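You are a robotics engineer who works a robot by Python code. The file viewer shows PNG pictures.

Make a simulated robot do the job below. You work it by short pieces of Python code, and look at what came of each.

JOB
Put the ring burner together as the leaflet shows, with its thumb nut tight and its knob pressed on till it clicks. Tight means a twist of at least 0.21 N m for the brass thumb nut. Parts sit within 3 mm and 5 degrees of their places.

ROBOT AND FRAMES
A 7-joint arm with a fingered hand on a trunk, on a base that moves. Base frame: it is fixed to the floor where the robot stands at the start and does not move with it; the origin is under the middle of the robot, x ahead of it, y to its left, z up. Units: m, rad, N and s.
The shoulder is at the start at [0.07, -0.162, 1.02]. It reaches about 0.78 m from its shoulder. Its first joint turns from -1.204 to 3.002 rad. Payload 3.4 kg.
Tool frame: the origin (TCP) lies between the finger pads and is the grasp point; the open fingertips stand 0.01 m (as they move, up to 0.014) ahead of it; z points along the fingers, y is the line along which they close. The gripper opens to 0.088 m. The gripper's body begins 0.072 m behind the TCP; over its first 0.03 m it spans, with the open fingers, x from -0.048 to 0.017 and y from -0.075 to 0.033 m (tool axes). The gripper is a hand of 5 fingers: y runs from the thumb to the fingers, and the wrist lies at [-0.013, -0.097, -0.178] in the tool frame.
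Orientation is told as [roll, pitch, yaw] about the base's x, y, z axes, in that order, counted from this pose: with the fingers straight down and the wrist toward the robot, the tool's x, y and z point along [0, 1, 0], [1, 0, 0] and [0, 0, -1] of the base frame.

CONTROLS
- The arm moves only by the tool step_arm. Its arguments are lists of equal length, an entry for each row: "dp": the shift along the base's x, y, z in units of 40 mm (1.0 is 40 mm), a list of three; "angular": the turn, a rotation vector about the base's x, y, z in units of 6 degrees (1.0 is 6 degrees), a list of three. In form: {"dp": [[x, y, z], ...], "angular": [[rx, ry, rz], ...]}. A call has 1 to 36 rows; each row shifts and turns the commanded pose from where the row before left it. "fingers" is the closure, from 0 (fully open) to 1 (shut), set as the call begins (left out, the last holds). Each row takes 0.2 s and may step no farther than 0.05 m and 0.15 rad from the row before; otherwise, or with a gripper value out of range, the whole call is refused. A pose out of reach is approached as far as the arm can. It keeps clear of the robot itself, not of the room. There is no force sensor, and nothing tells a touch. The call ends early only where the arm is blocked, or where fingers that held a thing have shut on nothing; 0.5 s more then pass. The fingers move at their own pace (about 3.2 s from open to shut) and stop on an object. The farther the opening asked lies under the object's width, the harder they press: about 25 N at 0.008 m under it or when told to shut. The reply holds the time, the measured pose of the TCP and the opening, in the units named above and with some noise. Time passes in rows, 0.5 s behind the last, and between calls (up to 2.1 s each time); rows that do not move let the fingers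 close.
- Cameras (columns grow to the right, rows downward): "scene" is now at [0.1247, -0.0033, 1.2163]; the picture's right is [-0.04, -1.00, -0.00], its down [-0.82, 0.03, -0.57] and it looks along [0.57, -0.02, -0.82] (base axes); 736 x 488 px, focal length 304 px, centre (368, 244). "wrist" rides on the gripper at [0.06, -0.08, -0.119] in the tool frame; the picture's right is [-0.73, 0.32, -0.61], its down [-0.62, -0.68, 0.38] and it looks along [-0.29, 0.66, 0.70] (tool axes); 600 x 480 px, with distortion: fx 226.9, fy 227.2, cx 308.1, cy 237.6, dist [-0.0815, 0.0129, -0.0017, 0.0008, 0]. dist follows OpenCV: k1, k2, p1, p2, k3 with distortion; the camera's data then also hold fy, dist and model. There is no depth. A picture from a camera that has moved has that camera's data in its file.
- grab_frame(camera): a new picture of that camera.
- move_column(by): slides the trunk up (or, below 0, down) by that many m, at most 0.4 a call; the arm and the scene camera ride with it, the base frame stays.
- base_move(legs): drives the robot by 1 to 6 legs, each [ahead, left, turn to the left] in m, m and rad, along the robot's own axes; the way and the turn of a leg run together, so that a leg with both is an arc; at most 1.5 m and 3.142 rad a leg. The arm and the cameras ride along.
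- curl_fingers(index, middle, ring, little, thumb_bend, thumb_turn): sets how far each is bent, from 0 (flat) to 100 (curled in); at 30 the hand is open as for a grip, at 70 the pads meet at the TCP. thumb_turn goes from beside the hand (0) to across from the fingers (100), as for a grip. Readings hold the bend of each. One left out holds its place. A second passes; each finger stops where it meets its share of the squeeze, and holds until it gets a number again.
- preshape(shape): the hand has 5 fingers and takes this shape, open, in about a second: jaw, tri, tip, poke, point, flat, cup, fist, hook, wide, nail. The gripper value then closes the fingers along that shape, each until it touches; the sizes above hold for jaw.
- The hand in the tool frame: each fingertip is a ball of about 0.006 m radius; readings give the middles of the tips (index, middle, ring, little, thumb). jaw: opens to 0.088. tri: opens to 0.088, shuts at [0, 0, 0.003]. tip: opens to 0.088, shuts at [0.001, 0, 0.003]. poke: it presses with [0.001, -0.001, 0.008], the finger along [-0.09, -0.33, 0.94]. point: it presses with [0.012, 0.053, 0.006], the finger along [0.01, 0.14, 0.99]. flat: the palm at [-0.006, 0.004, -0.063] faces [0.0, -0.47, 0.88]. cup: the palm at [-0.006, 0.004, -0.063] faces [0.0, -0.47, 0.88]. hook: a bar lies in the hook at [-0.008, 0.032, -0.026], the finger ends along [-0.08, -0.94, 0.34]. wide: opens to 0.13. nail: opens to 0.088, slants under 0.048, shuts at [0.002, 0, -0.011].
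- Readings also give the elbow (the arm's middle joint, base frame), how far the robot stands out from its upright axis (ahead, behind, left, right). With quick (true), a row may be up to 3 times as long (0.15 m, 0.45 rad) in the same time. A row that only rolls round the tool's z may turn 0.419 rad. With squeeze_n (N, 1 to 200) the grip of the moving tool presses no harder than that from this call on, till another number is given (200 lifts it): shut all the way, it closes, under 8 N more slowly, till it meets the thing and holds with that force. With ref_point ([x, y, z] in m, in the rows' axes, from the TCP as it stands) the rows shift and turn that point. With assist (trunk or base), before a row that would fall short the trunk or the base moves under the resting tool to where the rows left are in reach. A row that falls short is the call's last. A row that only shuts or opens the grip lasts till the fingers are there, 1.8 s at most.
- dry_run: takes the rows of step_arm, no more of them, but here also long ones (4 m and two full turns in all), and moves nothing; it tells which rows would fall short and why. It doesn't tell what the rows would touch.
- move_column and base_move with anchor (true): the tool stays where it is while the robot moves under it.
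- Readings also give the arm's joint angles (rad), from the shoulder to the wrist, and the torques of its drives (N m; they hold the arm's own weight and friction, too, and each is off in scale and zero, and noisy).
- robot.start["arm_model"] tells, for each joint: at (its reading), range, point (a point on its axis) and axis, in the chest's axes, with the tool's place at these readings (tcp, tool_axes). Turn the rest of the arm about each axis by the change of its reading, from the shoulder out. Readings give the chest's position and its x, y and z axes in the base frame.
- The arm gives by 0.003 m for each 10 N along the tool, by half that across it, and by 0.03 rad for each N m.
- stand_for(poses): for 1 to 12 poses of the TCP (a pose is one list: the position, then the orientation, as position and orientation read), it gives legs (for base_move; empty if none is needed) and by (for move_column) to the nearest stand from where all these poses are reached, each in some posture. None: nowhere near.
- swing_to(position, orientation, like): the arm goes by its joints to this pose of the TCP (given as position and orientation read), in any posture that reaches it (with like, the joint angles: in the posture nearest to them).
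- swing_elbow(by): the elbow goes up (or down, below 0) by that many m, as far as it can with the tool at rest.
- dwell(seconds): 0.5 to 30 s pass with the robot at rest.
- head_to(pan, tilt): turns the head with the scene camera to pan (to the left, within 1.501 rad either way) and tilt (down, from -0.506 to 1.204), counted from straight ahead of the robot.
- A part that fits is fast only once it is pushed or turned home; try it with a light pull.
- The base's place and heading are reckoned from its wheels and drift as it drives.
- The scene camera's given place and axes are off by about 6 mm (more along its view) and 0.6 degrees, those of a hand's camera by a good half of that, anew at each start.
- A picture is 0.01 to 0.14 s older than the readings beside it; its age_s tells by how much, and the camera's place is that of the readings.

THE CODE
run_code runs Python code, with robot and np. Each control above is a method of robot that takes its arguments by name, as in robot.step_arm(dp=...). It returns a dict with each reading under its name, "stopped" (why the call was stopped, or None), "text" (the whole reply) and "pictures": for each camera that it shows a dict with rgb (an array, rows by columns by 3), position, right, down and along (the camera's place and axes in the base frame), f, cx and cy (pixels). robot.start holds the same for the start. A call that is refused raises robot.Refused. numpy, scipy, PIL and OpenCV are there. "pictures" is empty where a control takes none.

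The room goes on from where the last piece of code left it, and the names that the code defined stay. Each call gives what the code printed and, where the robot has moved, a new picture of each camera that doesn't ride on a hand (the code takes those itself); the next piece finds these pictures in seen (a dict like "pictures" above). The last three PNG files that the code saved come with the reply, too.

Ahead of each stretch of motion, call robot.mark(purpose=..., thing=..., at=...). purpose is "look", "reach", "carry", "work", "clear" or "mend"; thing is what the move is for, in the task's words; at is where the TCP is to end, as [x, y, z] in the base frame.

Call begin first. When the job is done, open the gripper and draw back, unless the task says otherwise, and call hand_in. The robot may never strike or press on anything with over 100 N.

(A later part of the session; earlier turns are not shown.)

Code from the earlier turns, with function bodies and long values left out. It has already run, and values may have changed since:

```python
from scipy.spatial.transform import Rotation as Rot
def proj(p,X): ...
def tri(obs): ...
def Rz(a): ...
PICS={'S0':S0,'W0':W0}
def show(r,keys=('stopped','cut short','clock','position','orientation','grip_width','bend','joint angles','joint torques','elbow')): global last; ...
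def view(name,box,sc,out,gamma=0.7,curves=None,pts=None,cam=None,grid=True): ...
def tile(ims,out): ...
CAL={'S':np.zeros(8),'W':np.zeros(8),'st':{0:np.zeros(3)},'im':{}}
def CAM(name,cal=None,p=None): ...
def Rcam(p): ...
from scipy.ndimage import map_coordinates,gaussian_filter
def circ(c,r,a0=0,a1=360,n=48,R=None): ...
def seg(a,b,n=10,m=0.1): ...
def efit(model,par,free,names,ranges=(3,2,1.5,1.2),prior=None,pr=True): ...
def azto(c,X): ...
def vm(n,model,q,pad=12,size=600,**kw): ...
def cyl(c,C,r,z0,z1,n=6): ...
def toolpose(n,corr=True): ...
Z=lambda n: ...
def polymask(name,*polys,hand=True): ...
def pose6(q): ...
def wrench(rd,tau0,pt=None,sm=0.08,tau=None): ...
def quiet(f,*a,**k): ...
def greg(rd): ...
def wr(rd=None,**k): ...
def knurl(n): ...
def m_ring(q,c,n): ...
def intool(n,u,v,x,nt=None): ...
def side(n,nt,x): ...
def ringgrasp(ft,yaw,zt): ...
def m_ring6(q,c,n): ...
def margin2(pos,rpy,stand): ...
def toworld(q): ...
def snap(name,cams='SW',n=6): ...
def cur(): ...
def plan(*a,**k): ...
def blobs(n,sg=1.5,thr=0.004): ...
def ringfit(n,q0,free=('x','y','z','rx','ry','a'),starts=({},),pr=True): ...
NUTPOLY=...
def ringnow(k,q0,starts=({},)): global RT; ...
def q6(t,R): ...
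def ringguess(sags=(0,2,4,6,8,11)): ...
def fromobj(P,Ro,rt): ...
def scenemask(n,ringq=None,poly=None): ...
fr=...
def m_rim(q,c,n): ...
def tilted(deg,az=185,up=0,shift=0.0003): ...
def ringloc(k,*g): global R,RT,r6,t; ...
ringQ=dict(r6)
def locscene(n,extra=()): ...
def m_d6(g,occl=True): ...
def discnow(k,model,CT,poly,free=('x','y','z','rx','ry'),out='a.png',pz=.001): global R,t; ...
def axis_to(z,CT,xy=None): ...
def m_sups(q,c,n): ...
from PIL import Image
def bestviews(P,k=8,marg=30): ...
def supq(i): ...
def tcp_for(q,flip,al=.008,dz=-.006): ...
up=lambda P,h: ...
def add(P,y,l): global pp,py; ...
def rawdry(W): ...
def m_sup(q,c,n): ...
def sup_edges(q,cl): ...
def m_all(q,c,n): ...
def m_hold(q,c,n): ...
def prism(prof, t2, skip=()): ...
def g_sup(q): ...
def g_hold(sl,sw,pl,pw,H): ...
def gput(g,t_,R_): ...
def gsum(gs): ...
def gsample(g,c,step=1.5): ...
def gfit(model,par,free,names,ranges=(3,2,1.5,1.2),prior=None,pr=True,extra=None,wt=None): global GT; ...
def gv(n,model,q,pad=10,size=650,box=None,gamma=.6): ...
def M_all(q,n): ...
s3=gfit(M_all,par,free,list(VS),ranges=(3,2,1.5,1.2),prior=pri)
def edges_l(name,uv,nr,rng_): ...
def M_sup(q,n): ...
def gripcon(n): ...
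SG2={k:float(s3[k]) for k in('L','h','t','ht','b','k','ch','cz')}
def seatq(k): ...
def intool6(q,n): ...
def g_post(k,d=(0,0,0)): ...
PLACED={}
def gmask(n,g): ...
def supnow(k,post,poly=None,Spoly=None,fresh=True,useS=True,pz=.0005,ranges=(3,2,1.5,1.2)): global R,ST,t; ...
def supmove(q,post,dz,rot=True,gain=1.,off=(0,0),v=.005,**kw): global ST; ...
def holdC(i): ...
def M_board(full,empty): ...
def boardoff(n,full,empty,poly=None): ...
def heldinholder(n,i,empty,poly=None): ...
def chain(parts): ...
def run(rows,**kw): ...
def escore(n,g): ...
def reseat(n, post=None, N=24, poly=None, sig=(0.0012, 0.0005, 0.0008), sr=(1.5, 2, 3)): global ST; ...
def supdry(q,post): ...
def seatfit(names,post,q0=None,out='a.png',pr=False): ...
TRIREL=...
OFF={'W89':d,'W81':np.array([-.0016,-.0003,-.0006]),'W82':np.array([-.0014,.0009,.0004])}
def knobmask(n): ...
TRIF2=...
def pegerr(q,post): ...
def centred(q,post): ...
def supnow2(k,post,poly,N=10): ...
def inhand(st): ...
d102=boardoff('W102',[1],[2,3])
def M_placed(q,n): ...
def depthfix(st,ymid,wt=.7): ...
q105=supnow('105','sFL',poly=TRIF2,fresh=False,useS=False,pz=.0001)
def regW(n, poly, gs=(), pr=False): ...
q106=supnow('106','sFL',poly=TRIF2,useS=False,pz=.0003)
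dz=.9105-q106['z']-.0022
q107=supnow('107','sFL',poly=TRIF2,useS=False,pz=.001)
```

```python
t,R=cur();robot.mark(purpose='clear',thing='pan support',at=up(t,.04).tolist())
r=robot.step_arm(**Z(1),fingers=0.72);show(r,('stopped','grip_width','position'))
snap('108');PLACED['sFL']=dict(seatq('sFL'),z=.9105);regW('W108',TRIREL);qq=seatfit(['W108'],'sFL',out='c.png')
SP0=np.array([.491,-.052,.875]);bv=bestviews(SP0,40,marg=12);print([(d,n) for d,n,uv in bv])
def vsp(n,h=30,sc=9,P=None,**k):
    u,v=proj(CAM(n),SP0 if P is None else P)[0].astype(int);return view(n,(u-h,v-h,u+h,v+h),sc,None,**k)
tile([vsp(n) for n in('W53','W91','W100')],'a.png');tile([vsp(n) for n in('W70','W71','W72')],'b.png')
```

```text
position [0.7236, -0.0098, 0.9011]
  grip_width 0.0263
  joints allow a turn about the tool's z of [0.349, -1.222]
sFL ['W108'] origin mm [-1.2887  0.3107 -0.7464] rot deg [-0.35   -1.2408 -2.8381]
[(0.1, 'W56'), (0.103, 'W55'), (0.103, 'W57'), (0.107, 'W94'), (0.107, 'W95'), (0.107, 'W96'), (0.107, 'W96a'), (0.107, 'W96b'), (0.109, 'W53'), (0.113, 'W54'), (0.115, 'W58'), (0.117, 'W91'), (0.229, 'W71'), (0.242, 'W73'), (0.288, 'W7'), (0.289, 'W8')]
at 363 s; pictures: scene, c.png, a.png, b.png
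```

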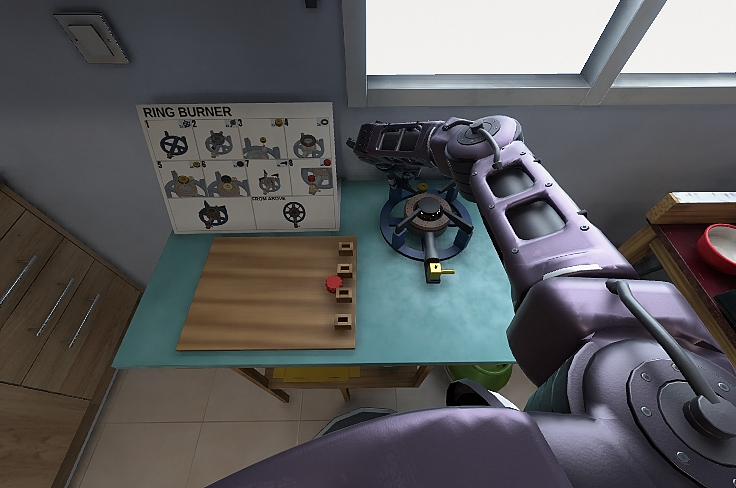

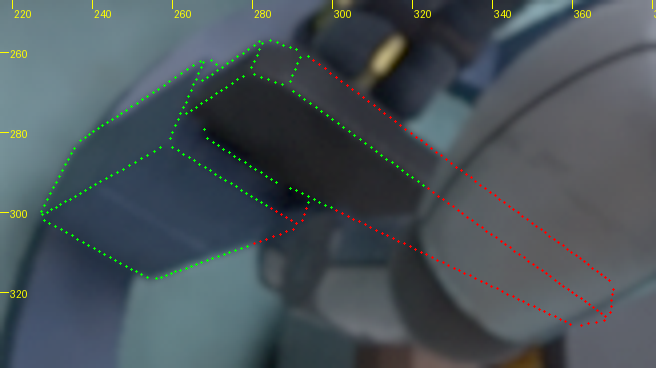

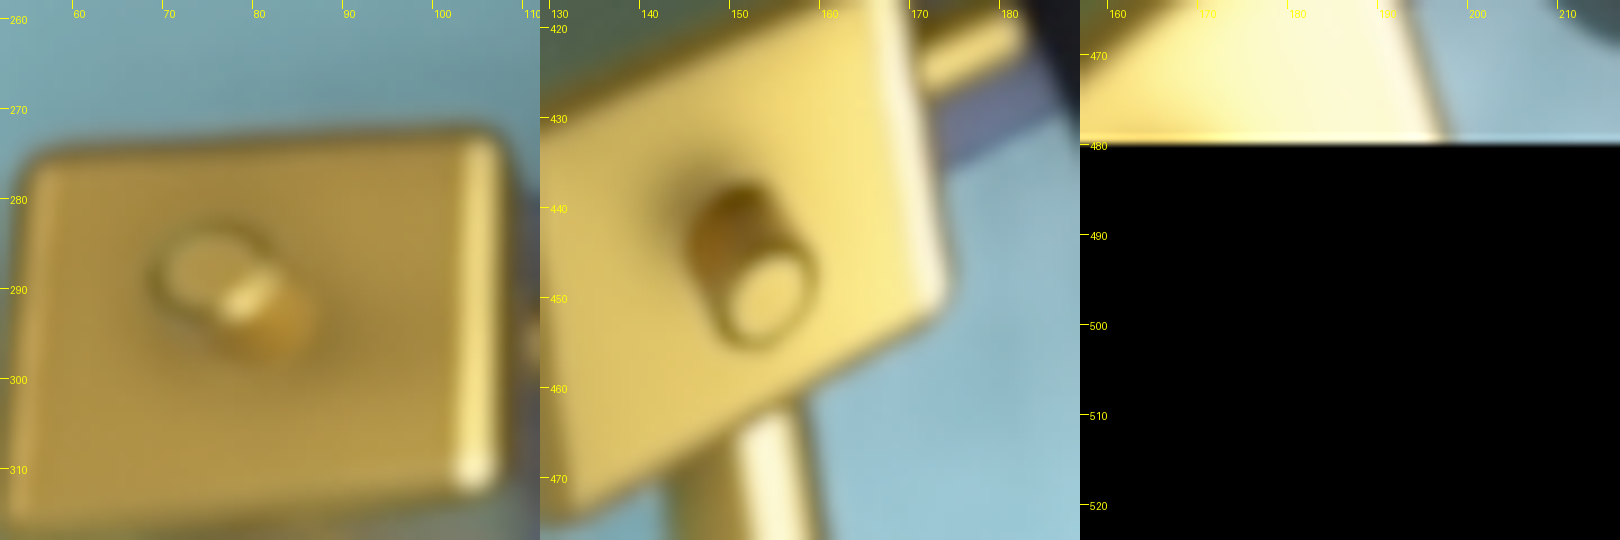

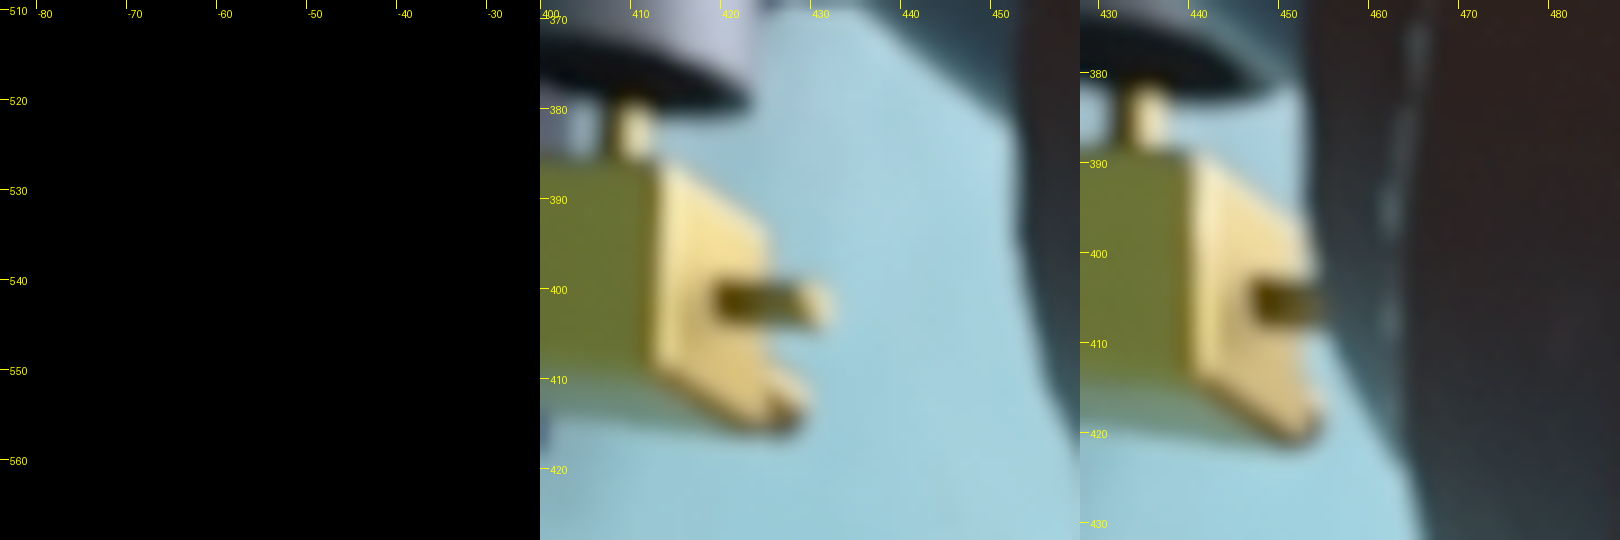

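```python
def g_circ(r,z,n=20,c=(0,0)):
    a=np.linspace(0,2*np.pi,n+1);P=np.c_[c[0]+r*np.cos(a),c[1]+r*np.sin(a),z+0*a];return P
def m_valve(q,c,n,spin=True):
    d=np.array([q.get('dx'+n,0),q.get('dy'+n,0),q.get('dz'+n,0)]);C=np.array([q['x'],q['y'],q['z']])+d;Rv=Rz(q['a']);cl=Rv.T@(c['position']-C);o=[];rb=q['rb'];hx,hy,H=q['hx']-rb,q['hy']-rb,.020
    # silhouette of a box with rounded edges
    V=lambda sx,sy,z:np.array([sx*hx,sy*hy,z]);fx={1:cl[0]>q['hx'],-1:cl[0]<-q['hx']};fy={1:cl[1]>q['hy'],-1:cl[1]<-q['hy']}
    key=('V',n)
    if key not in VCACHE:VCACHE[key]=(fx,fy)
    fx,fy=VCACHE[key];E=[]
    for s_ in(1,-1):
        if not fx[s_]:E.append((V(s_,-1,-rb),V(s_,1,-rb)))
        if not fy[s_]:E.append((V(-1,s_,-rb),V(1,s_,-rb)))
        for u in(1,-1):
            if fx[s_]!=fy[u]:E.append((V(s_,u,-rb),V(s_,u,-H)))
    for a,b in E:
        nn=np.cross(b-a,cl-a);nn/=np.linalg.norm(nn);nn*=np.sign(nn@((a+b)/2-[0,0,-.01]));o.append(seg(a+rb*nn,b+rb*nn,14,.08)@Rv.T+C)
    if spin:
        az=azto(c,C);o+=cyl(c,C,q['rs'],C[2]+.001,C[2]+q['hs']-.001)+[circ(C+[0,0,q['hs']-.0004],q['rs'],az+105,az+255,10),circ(C,q['rs'],az-70,az+70,10)]
    return o
VCACHE={};NV=['W53','W55','W57','W91','W96','W71','W73','W74','W81']
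for n in NV:polymask(n,hand=False)
par=dict(x=.491,y=-.052,z=.871,a=fr['a'],hx=.012,hy=.012,rb=.002,rs=.003,hs=.011);pri={}
for n in NV:
    for a_ in 'xyz':par['d'+a_+n]=0;pri['d'+a_+n]=.0007
for n in('W71','W73','W81'):
    for i,a_ in enumerate('xyz'):par['d'+a_+n]=OFF[n][i]
vq=efit(m_valve,par,['x','y','z','a','hx','hy','rs','hs']+list(pri),NV,ranges=(4,3,2,1.5,1.2),prior=pri)
tile([vm(n,m_valve,vq,pad=8,size=560) for n in('W53','W91','W71')],'a.png');tile([vm(n,m_valve,vq,pad=8,size=560) for n in('W57','W74','W73')],'b.png')
```

```text
{'x': '0.4890(0.6)', 'y': '-0.0520(0.5)', 'z': '0.8676(0.8)', 'a': '-0.1130(4.8)', 'hx': '0.0123(0.1)', 'hy': '0.0117(0.1)', 'rs': '0.0028(0.1)', 'hs': '0.0101(0.3)', 'dxW53': '-0.0006(0.6)', 'dyW53': '0.0023(0.6)', 'dzW53': '-0.0081(1.2)', 'dxW55': '0.0005(0.6)', 'dyW55': '-0.0001(0.6)', 'dzW55': '-0.0004(1.0)', 'dxW57': '0.0004(0.6)', 'dyW57': '-0.0002(0.6)', 'dzW57': '-0.0004(1.0)', 'dxW91': '0.0014(0.6)', 'dyW91': '0.0021(1.1)', 'dzW91': '0.0087(2.1)', 'dxW96': '0.0016(0.6)', 'dyW96': '-0.0024(0.7)', 'dzW96': '0.0002(0.9)', 'dxW71': '-0.0012(0.6)', 'dyW71': '-0.0008(0.8)', 'dzW71': '-0.0008(0.8)', 'dxW73': '-0.0021(0.6)', 'dyW73': '0.0004(0.8)', 'dzW73': '0.0014(0.8)', 'dxW74': '-0.0001(0.6)', 'dyW74': '0.0002(0.6)', 'dzW74': '-0.0013(1.8)', 'dxW81': '-0.0027(0.6)', 'dyW81': '-0.0004(0.9)', 'dzW81': '-0.0003(0.9)'} n 452 mad 0.15
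at 363 s; pictures: a.png, b.png
```

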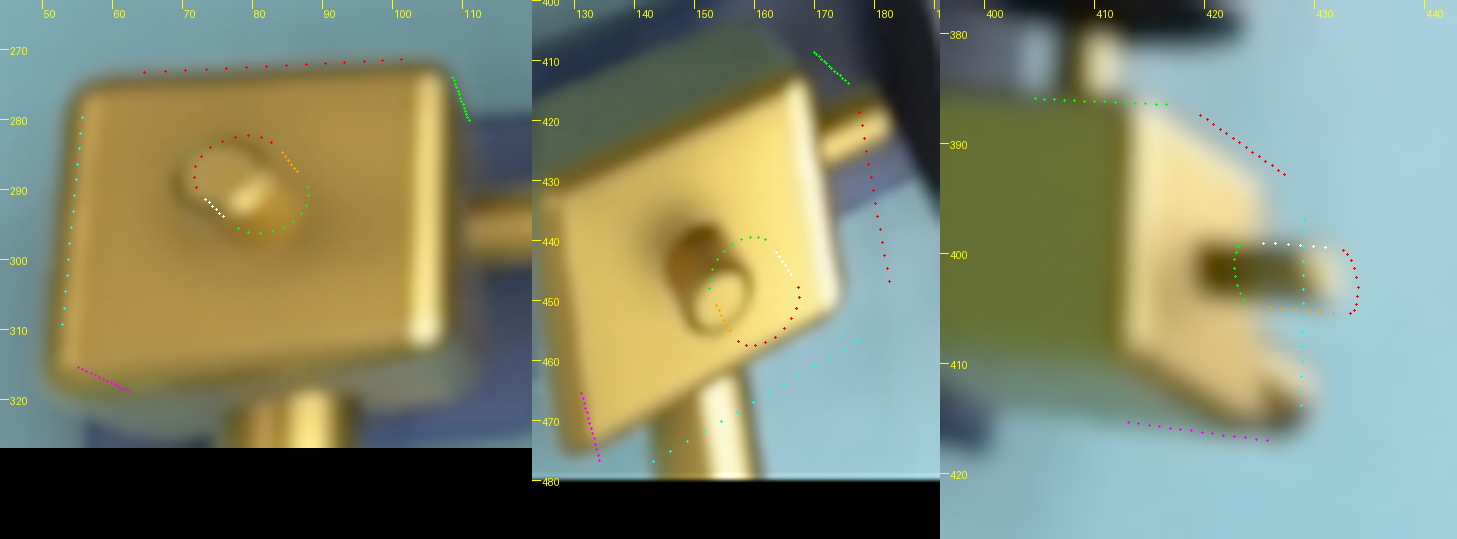

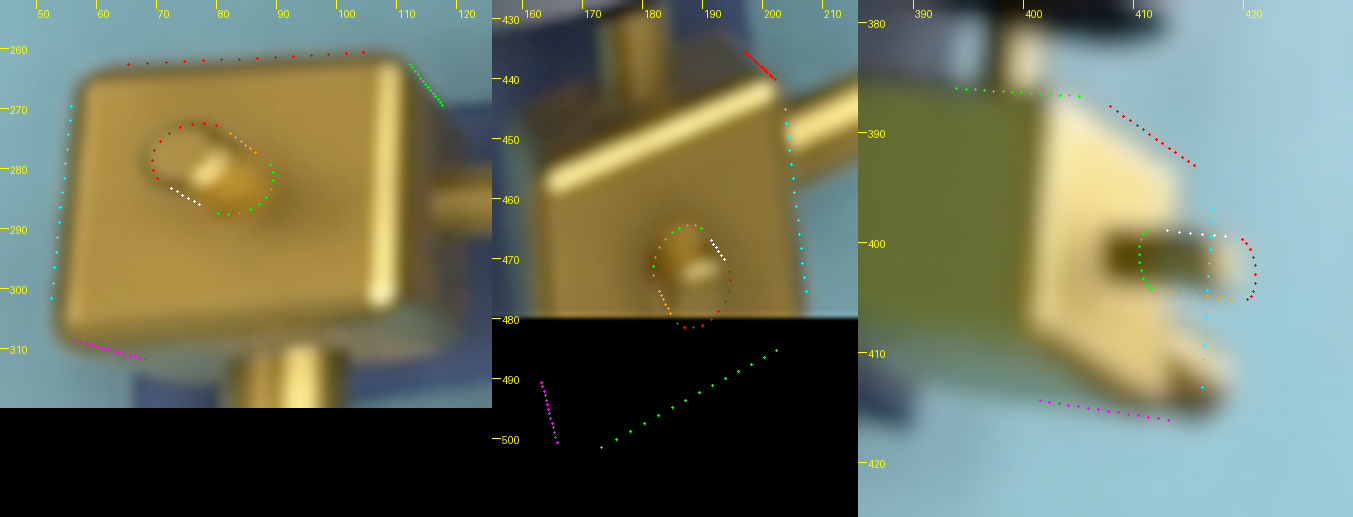

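```python
T_=tri([(CAM('W53'),75.5,288),(CAM('W91'),154,450),(CAM('W71'),431,402),(CAM('W57'),76,278.3)]);B_=tri([(CAM('W53'),81,293.3),(CAM('W91'),150.2,442.5),(CAM('W71'),421,401.5),(CAM('W57'),83,282)]);print(T_,B_)
par.update(x=B_[0][0],y=B_[0][1],z=B_[0][2],hs=T_[0][2]-B_[0][2],rs=.0028);VCACHE={}
vq=efit(m_valve,par,['x','y','z','hx','hy'],NV,ranges=(4,3,2))
vq=efit(m_valve,vq,['x','y','z','a','hx','hy','rs','hs']+list(pri),NV,ranges=(2.5,2,1.5,1.2),prior=pri)
tile([vm(n,m_valve,vq,pad=8,size=420) for n in('W53','W91','W71','W74')],'a.png')
def m_knob(q,c,n):
    d=OFF.get(n,np.zeros(3)) if q.get('board') else np.zeros(3);tq,Rq=pose6(q);tq=tq+d;cl=Rq.T@(c['position']-tq);az=np.degrees(np.arctan2(cl[1],cl[0]))
    o=[circ([0,0,q['zt']],q['rt'],az+100,az+260,30),circ([0,0,q['zb']],q['rb'],az-80,az+80,30)]
    return [x@Rq.T+tq for x in o]
OFF.update(W102=d102,W103=np.array([-.0008,.0012,.0003]),W90=np.array([-.001,.0011,.0012]));OFF['W91']=boardoff('W91',[],[2,3,4],TRIF2);OFF['W60']=boardoff('W60',[2,3],[],NUTPOLY)
k0=dict(x=.4855,y=.175,z=.8295,rx=0,ry=0,a=0,zt=.019,rt=.018,zb=.001,rb=.0175,board=1)
def kv(n,q,h=45,sc=6):
    return vsp(n,h,sc,P=np.array([q['x'],q['y'],q['z']+.01]),curves=m_knob(q,CAM(n),n))
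tile([kv(n,k0) for n in('W91','W103','W60')],'b.png');tile([kv(n,k0) for n in('W90','W82','W72a')],'c.png')
```

```text
(array([ 0.4882, -0.0515,  0.8752]), [0.0002, 0.0002, 0.0003, 0.0005]) (array([ 0.4882, -0.0512,  0.8636]), [0.0005, 0.0004, 0.0006, 0.0004])
{'x': '0.4884(0.0)', 'y': '-0.0515(0.0)', 'z': '0.8635(0.1)', 'hx': '0.0126(0.0)', 'hy': '0.0124(0.0)'} n 681 mad 0.35
{'x': '0.4885(0.3)', 'y': '-0.0515(0.4)', 'z': '0.8637(0.6)', 'a': '-0.1089(4.0)', 'hx': '0.0126(0.1)', 'hy': '0.0123(0.1)', 'rs': '0.0029(0.0)', 'hs': '0.0103(0.2)', 'dxW53': '-0.0001(0.3)', 'dyW53': '0.0001(0.5)', 'dzW53': '-0.0000(0.6)', 'dxW55': '-0.0000(0.4)', 'dyW55': '0.0001(0.5)', 'dzW55': '0.0001(0.6)', 'dxW57': '0.0000(0.4)', 'dyW57': '0.0000(0.5)', 'dzW57': '0.0002(0.6)', 'dxW91': '-0.0001(0.3)', 'dyW91': '-0.0018(0.6)', 'dzW91': '-0.0071(1.0)', 'dxW96': '0.0000(0.3)', 'dyW96': '-0.0021(0.6)', 'dzW96': '-0.0074(1.0)', 'dxW71': '-0.0006(0.4)', 'dyW71': '-0.0005(1.1)', 'dzW71': '-0.0013(0.6)', 'dxW73': '-0.0016(0.4)', 'dyW73': '0.0005(0.8)', 'dzW73': '0.0010(0.6)', 'dxW74': '-0.0003(0.5)', 'dyW74': '-0.0000(0.4)', 'dzW74': '0.0001(0.8)', 'dxW81': '-0.0016(0.3)', 'dyW81': '-0.0003(0.8)', 'dzW81': '-0.0004(0.7)'} n 678 mad 0.18
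{'dx': '-0.0003(0.0)', 'dy': '0.0001(0.1)', 'dz': '-0.0000(0.1)'} n 397 mad 0.18
{'dx': '-0.0008(0.2)', 'dy': '0.0021(0.4)', 'dz': '0.0002(0.2)'} n 155 mad 0.07
at 363 s; pictures: a.png, b.png, c.png
```

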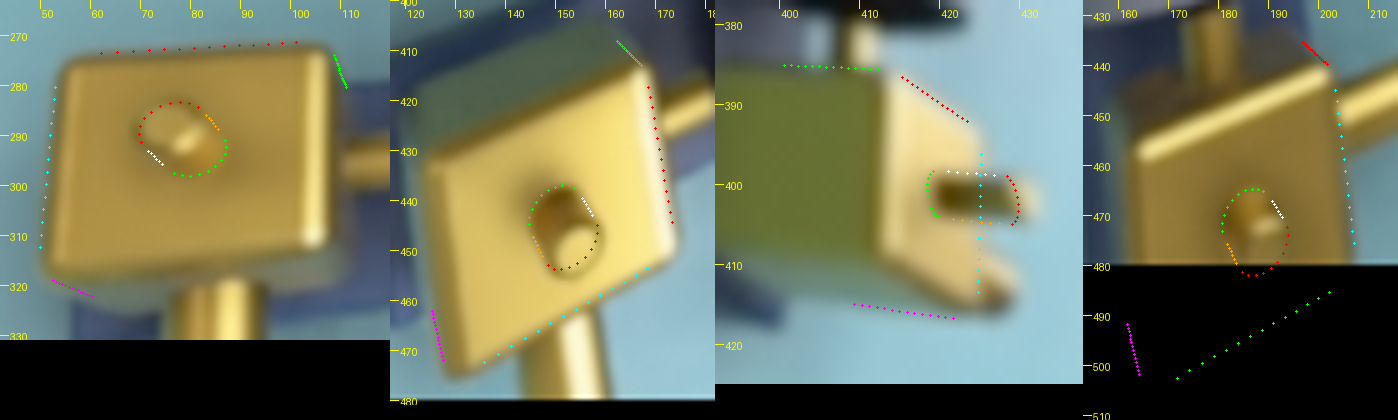

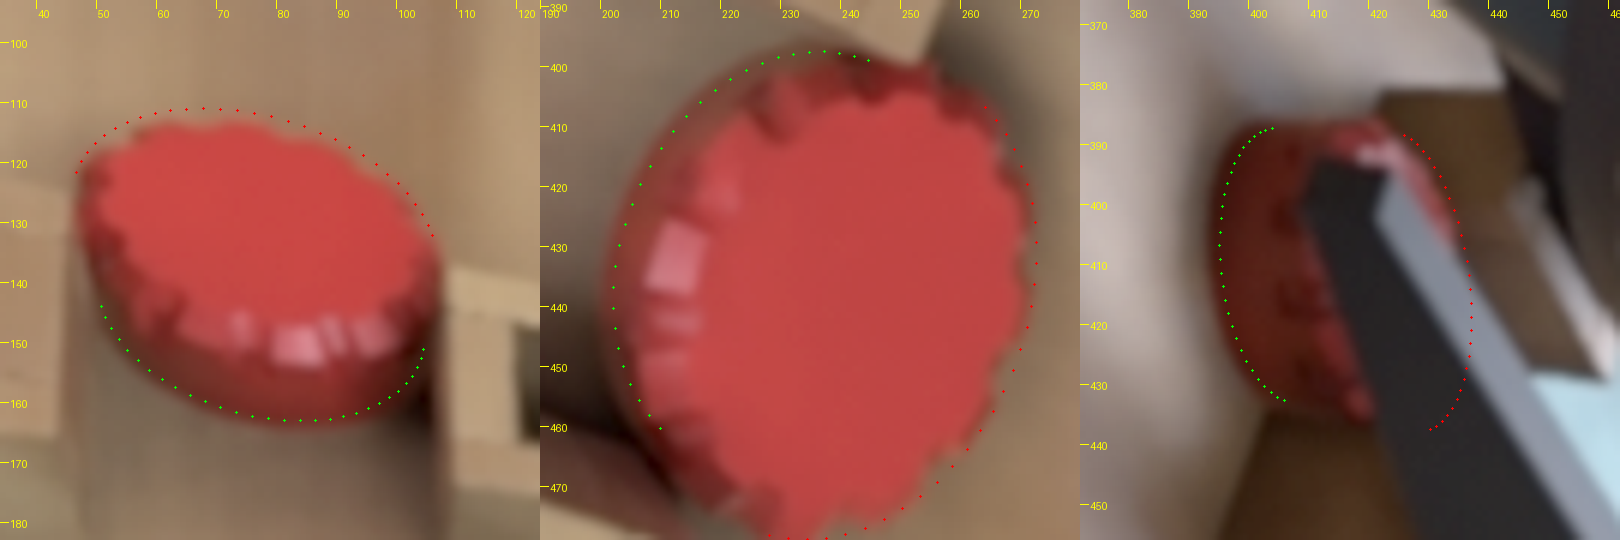

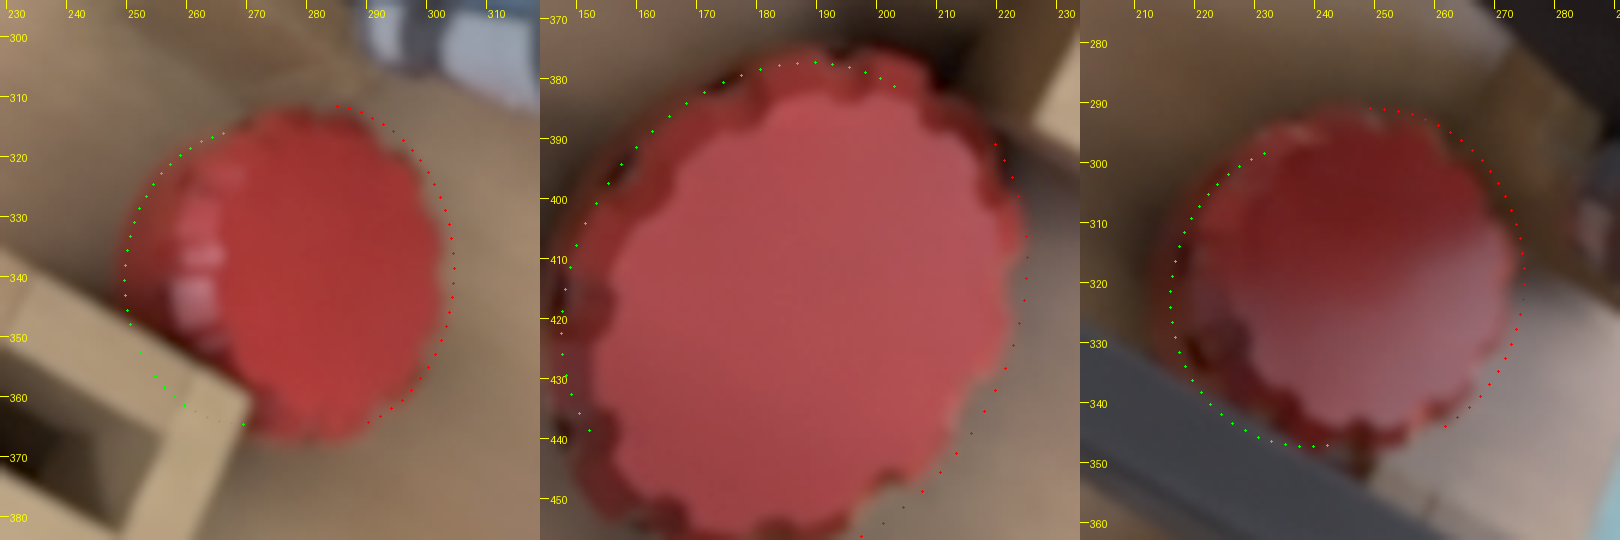

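```python
vq.update(x=.4884,y=-.0515,z=.8636,hs=.012)
for k in list(vq):
    if k[:2] in('dx','dy','dz'):vq.pop(k)
NK=['W91','W103','W102','W89','W90','W82','W81','W72a','W73','W71','W53']
FULL={'W91':[],'W103':[],'W102':[],'W89':[2],'W90':[2],'W82':[2],'W81':[2],'W72a':[2,3],'W73':[2],'W71':[2,3],'W53':[2,3]}
for n in NK:
    polymask(n,TRIREL,hand=False)
    for i in(2,3):
        c=CAM(n)
        if np.linalg.norm(c['position']-holdC(i))<np.linalg.norm(c['position']-[.4855,.175,.856]):gmask(n,gput(g_hold(.01,.005,.0175,.0125,.027),holdC(i)+OFF[n]+[0,0,.001],Rz(s3['ah'])))
    for i in FULL[n]:
        Rs=Rz(s3['ah'])@Rot.from_rotvec([0,.06,0]).as_matrix();gmask(n,gput(g_sup(dict(SG2,t=.005,pb=.026)),holdC(i)+OFF[n]+Rs@[0,0,.0247],Rs))
k1=efit(m_knob,dict(k0,y=.176,zt=.018,rt=.017,rb=.0185),['x','y','zt','rt','zb','rb'],NK,ranges=(3,2.5,2,1.5))
def recti(n,C,z,h=.024,N=400):
    g=np.linspace(h,-h,N);X=np.stack([C[0]+g[:,None]+0*g[None],C[1]+g[None]+0*g[:,None],np.full((N,N),z)],-1).reshape(-1,3)+OFF.get(n,0);uv=proj(CAM(n),X)-.5
    return Image.fromarray(np.stack([map_coordinates(PICS[n]['rgb'][...,c].astype(float),[uv[:,1],uv[:,0]],order=3) for c in range(3)],-1).reshape(N,N,3).clip(0,255).astype(np.uint8))
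tile([recti(n,[k1['x'],k1['y']],k1['z']+k1['zt']) for n in('W82','W81','W103','W91')],'a.png')
tile([kv(n,k1) for n in('W91','W103','W60')],'b.png');tile([kv(n,k1) for n in('W90','W82','W72a')],'c.png')
```

```text
{'x': '0.4854(0.1)', 'y': '0.1756(0.1)', 'zt': '0.0163(0.2)', 'rt': '0.0181(0.1)', 'zb': '0.0008(0.2)', 'rb': '0.0191(0.1)'} n 431 mad 0.45
at 363 s; pictures: a.png, b.png, c.png
```

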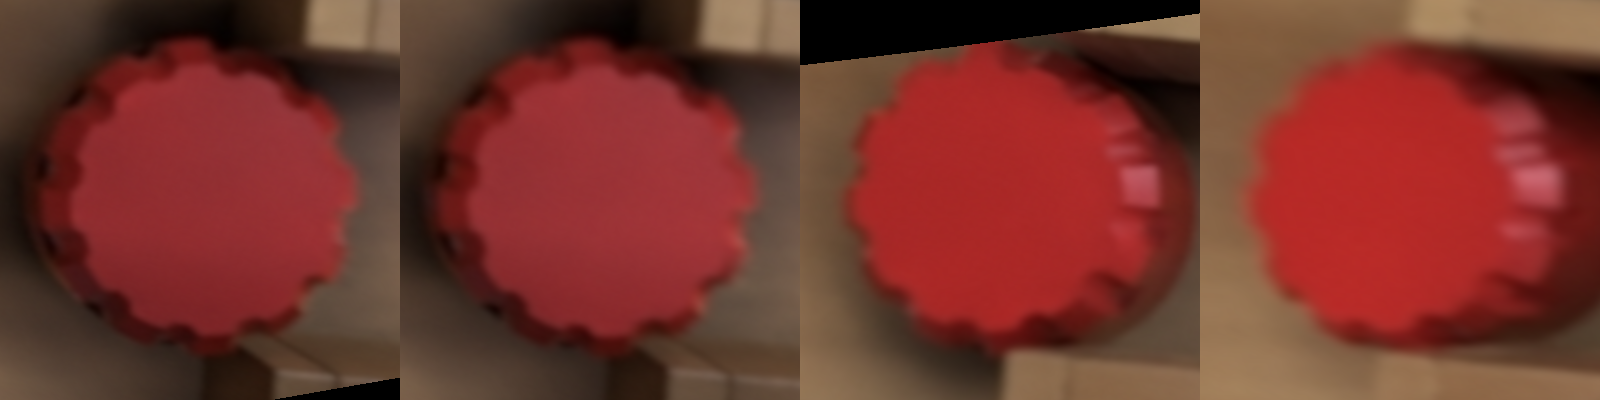

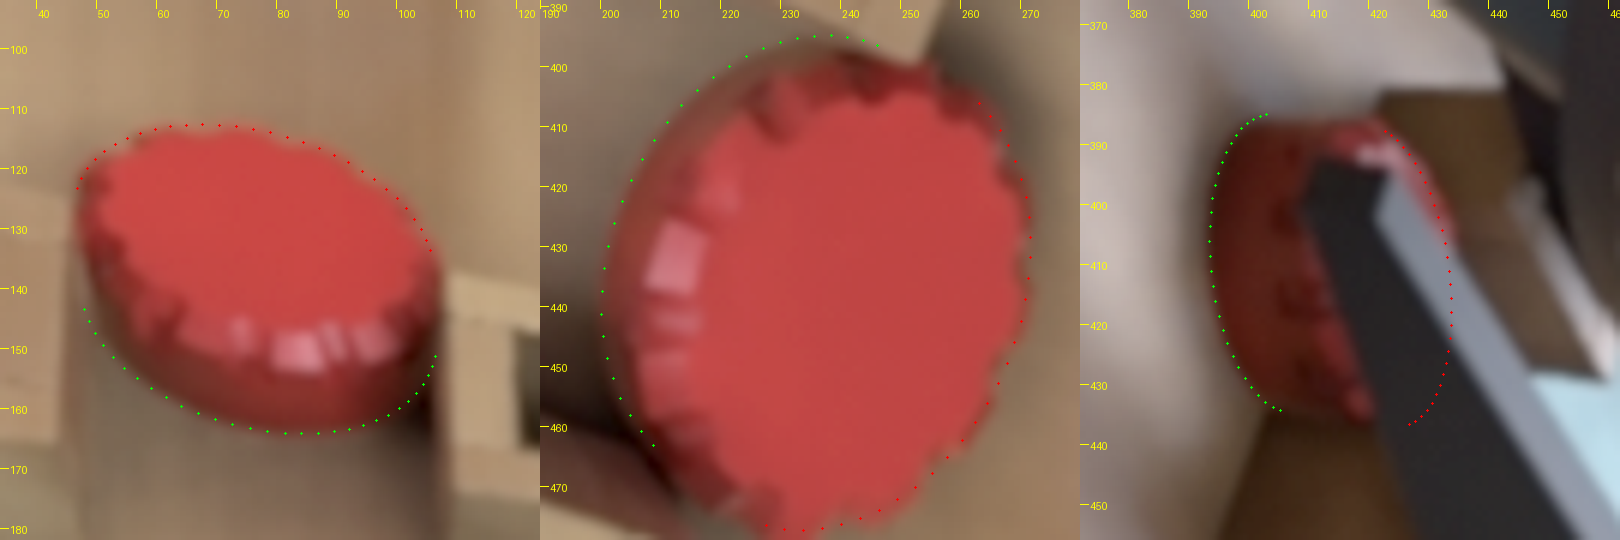

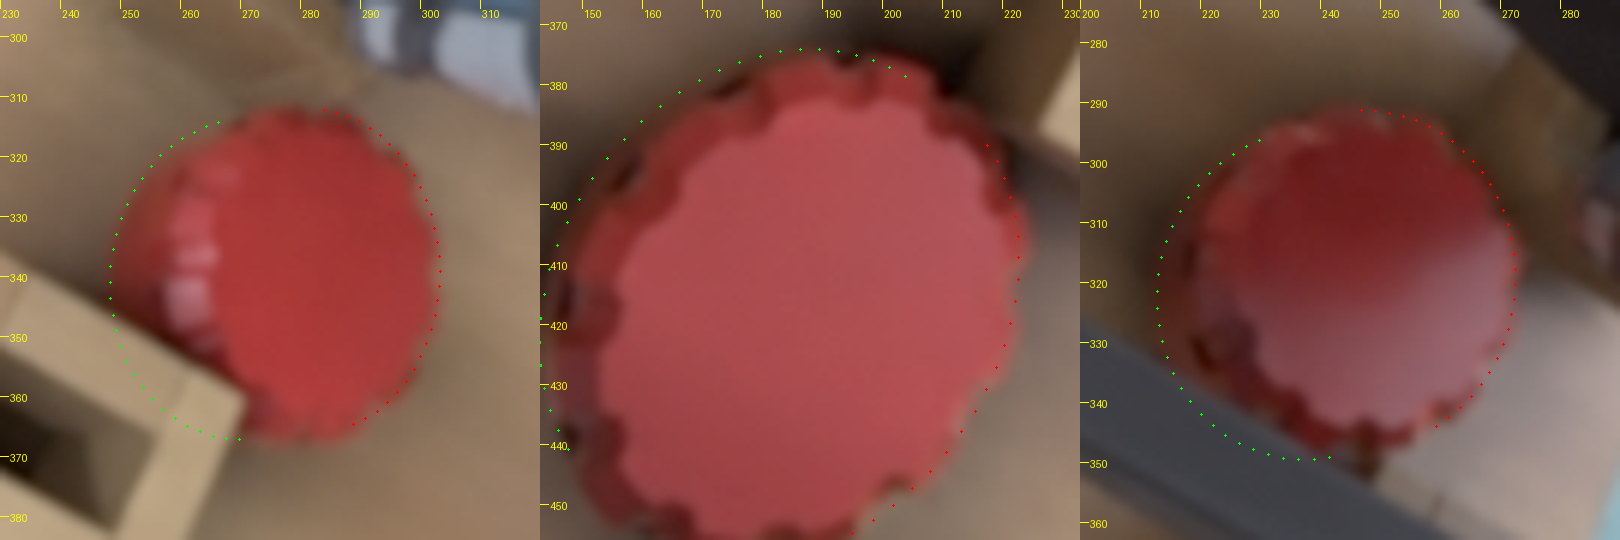

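```python
ims=[]
for k in('102','105','88','83'):
    t,R=toolpose('W'+k);c=CAM('S'+k);ft=np.array(PICS['W'+k]['rd']['fingertips']);u,v=proj(c,t+R@[-.015,.005,-.025])[0].astype(int)
    print(k,R.T@(c['position']-t),(u-25,v-25))
    cv=[t+ft@R.T,circ(t+R@[-.023,.012,-.02],.008,n=20,R=Rcam(c)),circ(t+R@[-.038,.008,-.03],.007,n=20,R=Rcam(c))]
    ims.append(view('S'+k,(u-25,v-25,u+25,v+25),14,None,curves=cv,gamma=.5))
tile(ims[:2],'a.png');tile(ims[2:],'b.png')
tile([view('W82',(300,80,420,200),7,None),view('W71',(360,330,460,430),8,None,gamma=.5)],'c.png')
```

```text
102 [ 0.0835  0.2312 -0.5399] (np.int64(301), np.int64(283))
105 [-0.3878 -0.4219 -0.5229] (np.int64(383), np.int64(142))
88 [ 0.5955 -0.2275 -0.5222] (np.int64(433), np.int64(146))
83 [ 0.5991 -0.2302 -0.4808] (np.int64(437), np.int64(135))
at 363 s; pictures: a.png, b.png, c.png
```

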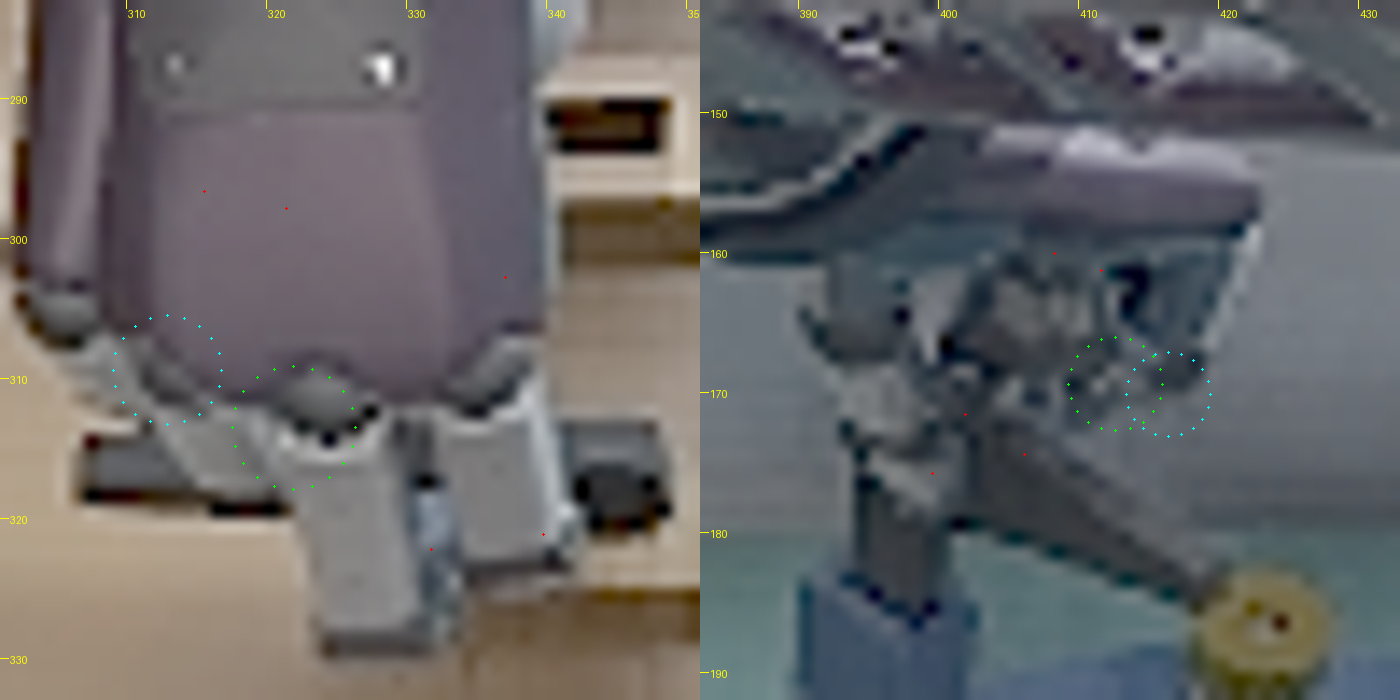

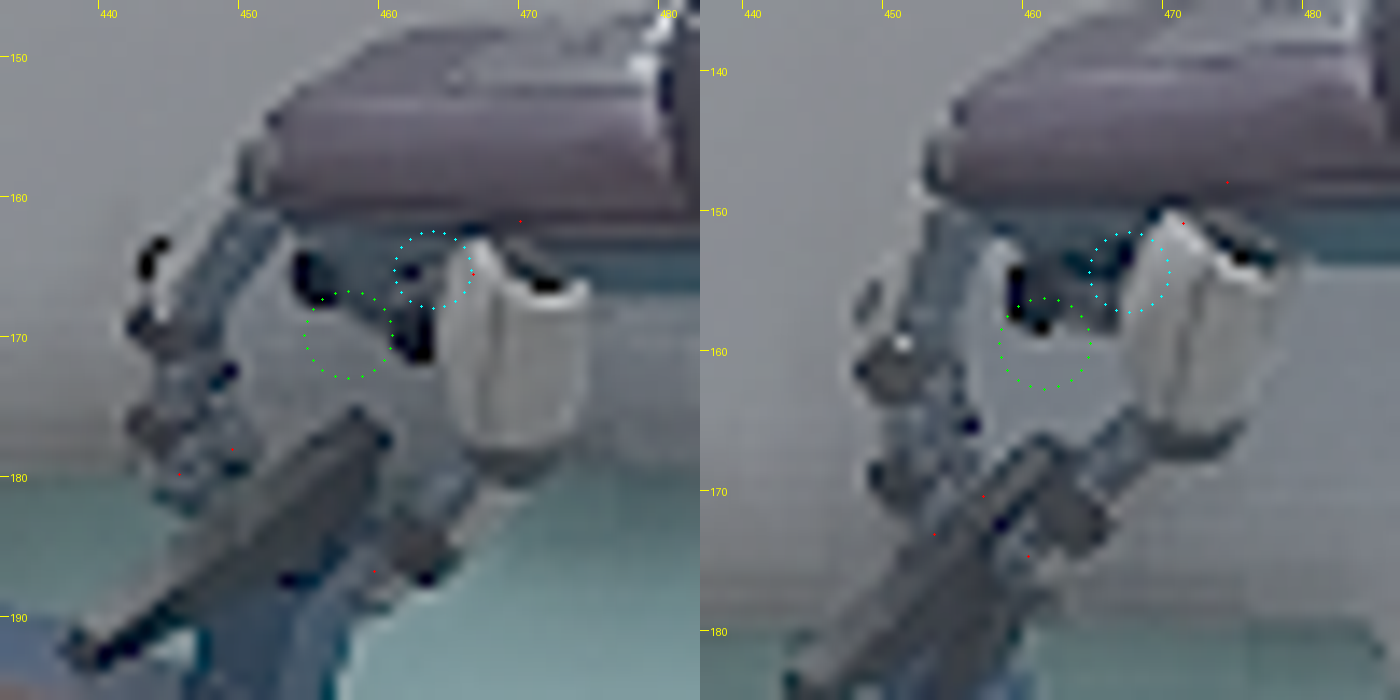

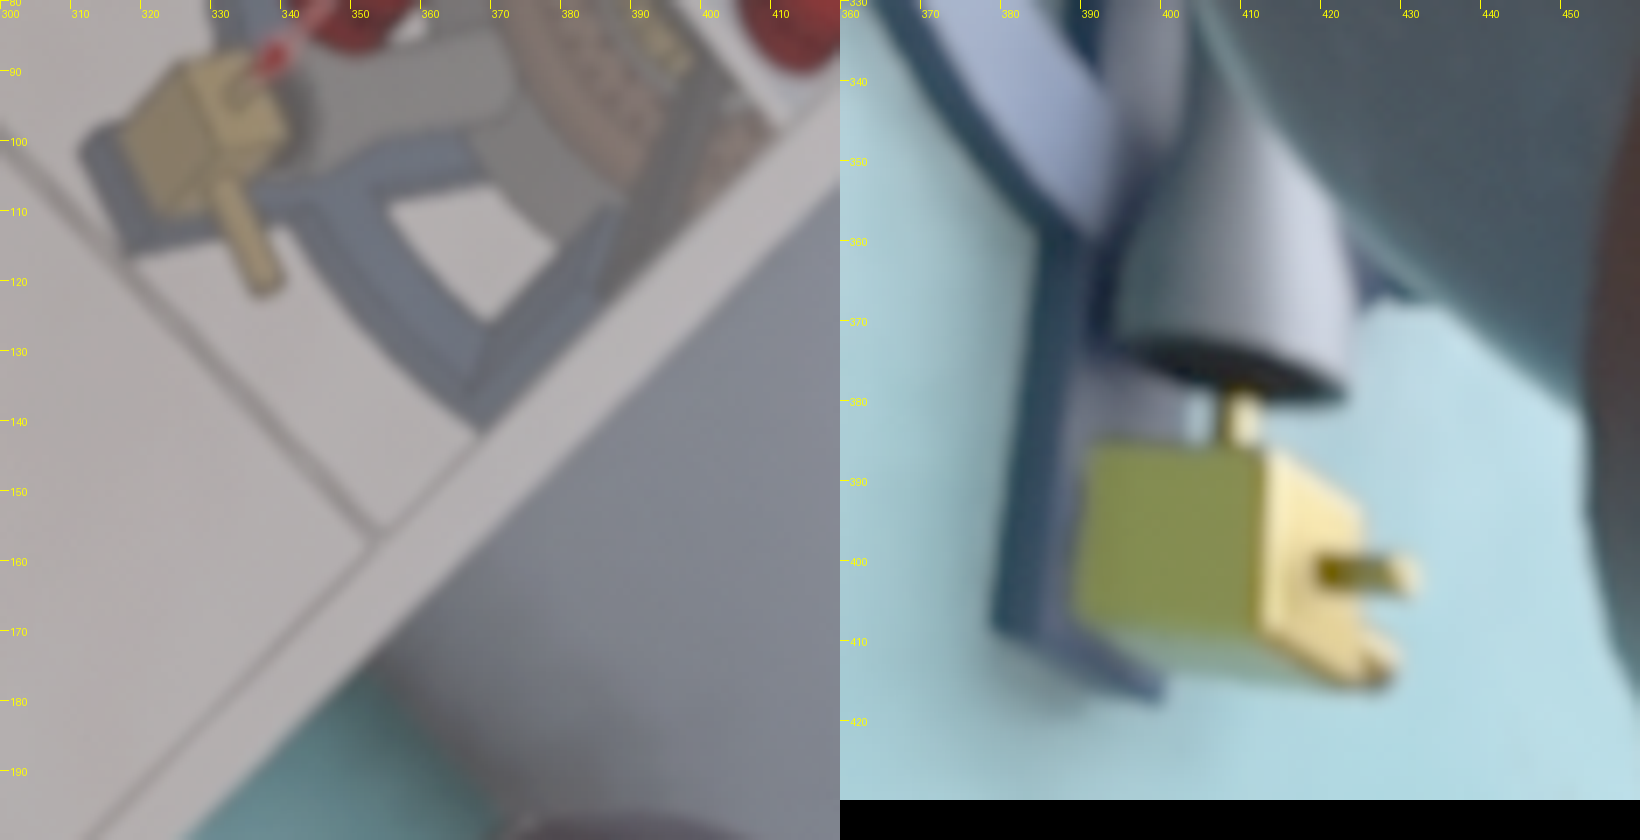

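```python
KG=np.array([.4854,.1756,.8413]);KV=np.array([.4884,-.0515,.8636+.012])
t,R=cur();W_=[(up(t,.04),R),(t+[-.02,.008,.055],-42),(up(KG,.085),80),(up(KG,.033),90)]
rr=rawdry(W_+[(KG,90),(up(KG,.06),90),(up(KV,.03),82),(up(KV,-.015),82)])
if 'every row' in rr['text']:
    robot.mark(purpose='reach',thing='knob',at=KG.tolist())
    r=run(chain([(W_,dict(v=.03,w=.14,blend=.02))]),fingers=0.41)
    snap('109');locscene('S109')
    tile([gv('S109',M_placed,None,size=1000)],'a.png');view('W109',(0,0,600,480),2,'c.png')
```

```text
every row is in reach
fingertips at the last pose, as now bent (base frame): [[0.483, -0.034, 0.857], [0.496, -0.036, 0.857], [0.507, -0.062, 0.908], [0.516, -0.065, 0.914], [0.484, -0.073, 0.858]]
22 every row is in reach
  clock 367.7
  position [0.4845, 0.1742, 0.8746]
  orientation [0.002, -0.005, 1.566]
  grip_width 0.0513
  bend [47.0, 47.0, 95.0, 97.0, 47.0, 100.0]
  joint angles [1.531, 0.651, -2.248, 1.772, 1.684, -0.262, -0.419]
  joint torques [11.33, -0.45, 3.74, 1.13, 0.05, 0.56, -0.06]
  elbow [0.4369, -0.1169, 1.2205]
  joints allow a turn about the tool's z of [0.0, 0.0]
at 368 s; pictures: scene, a.png, c.png
```

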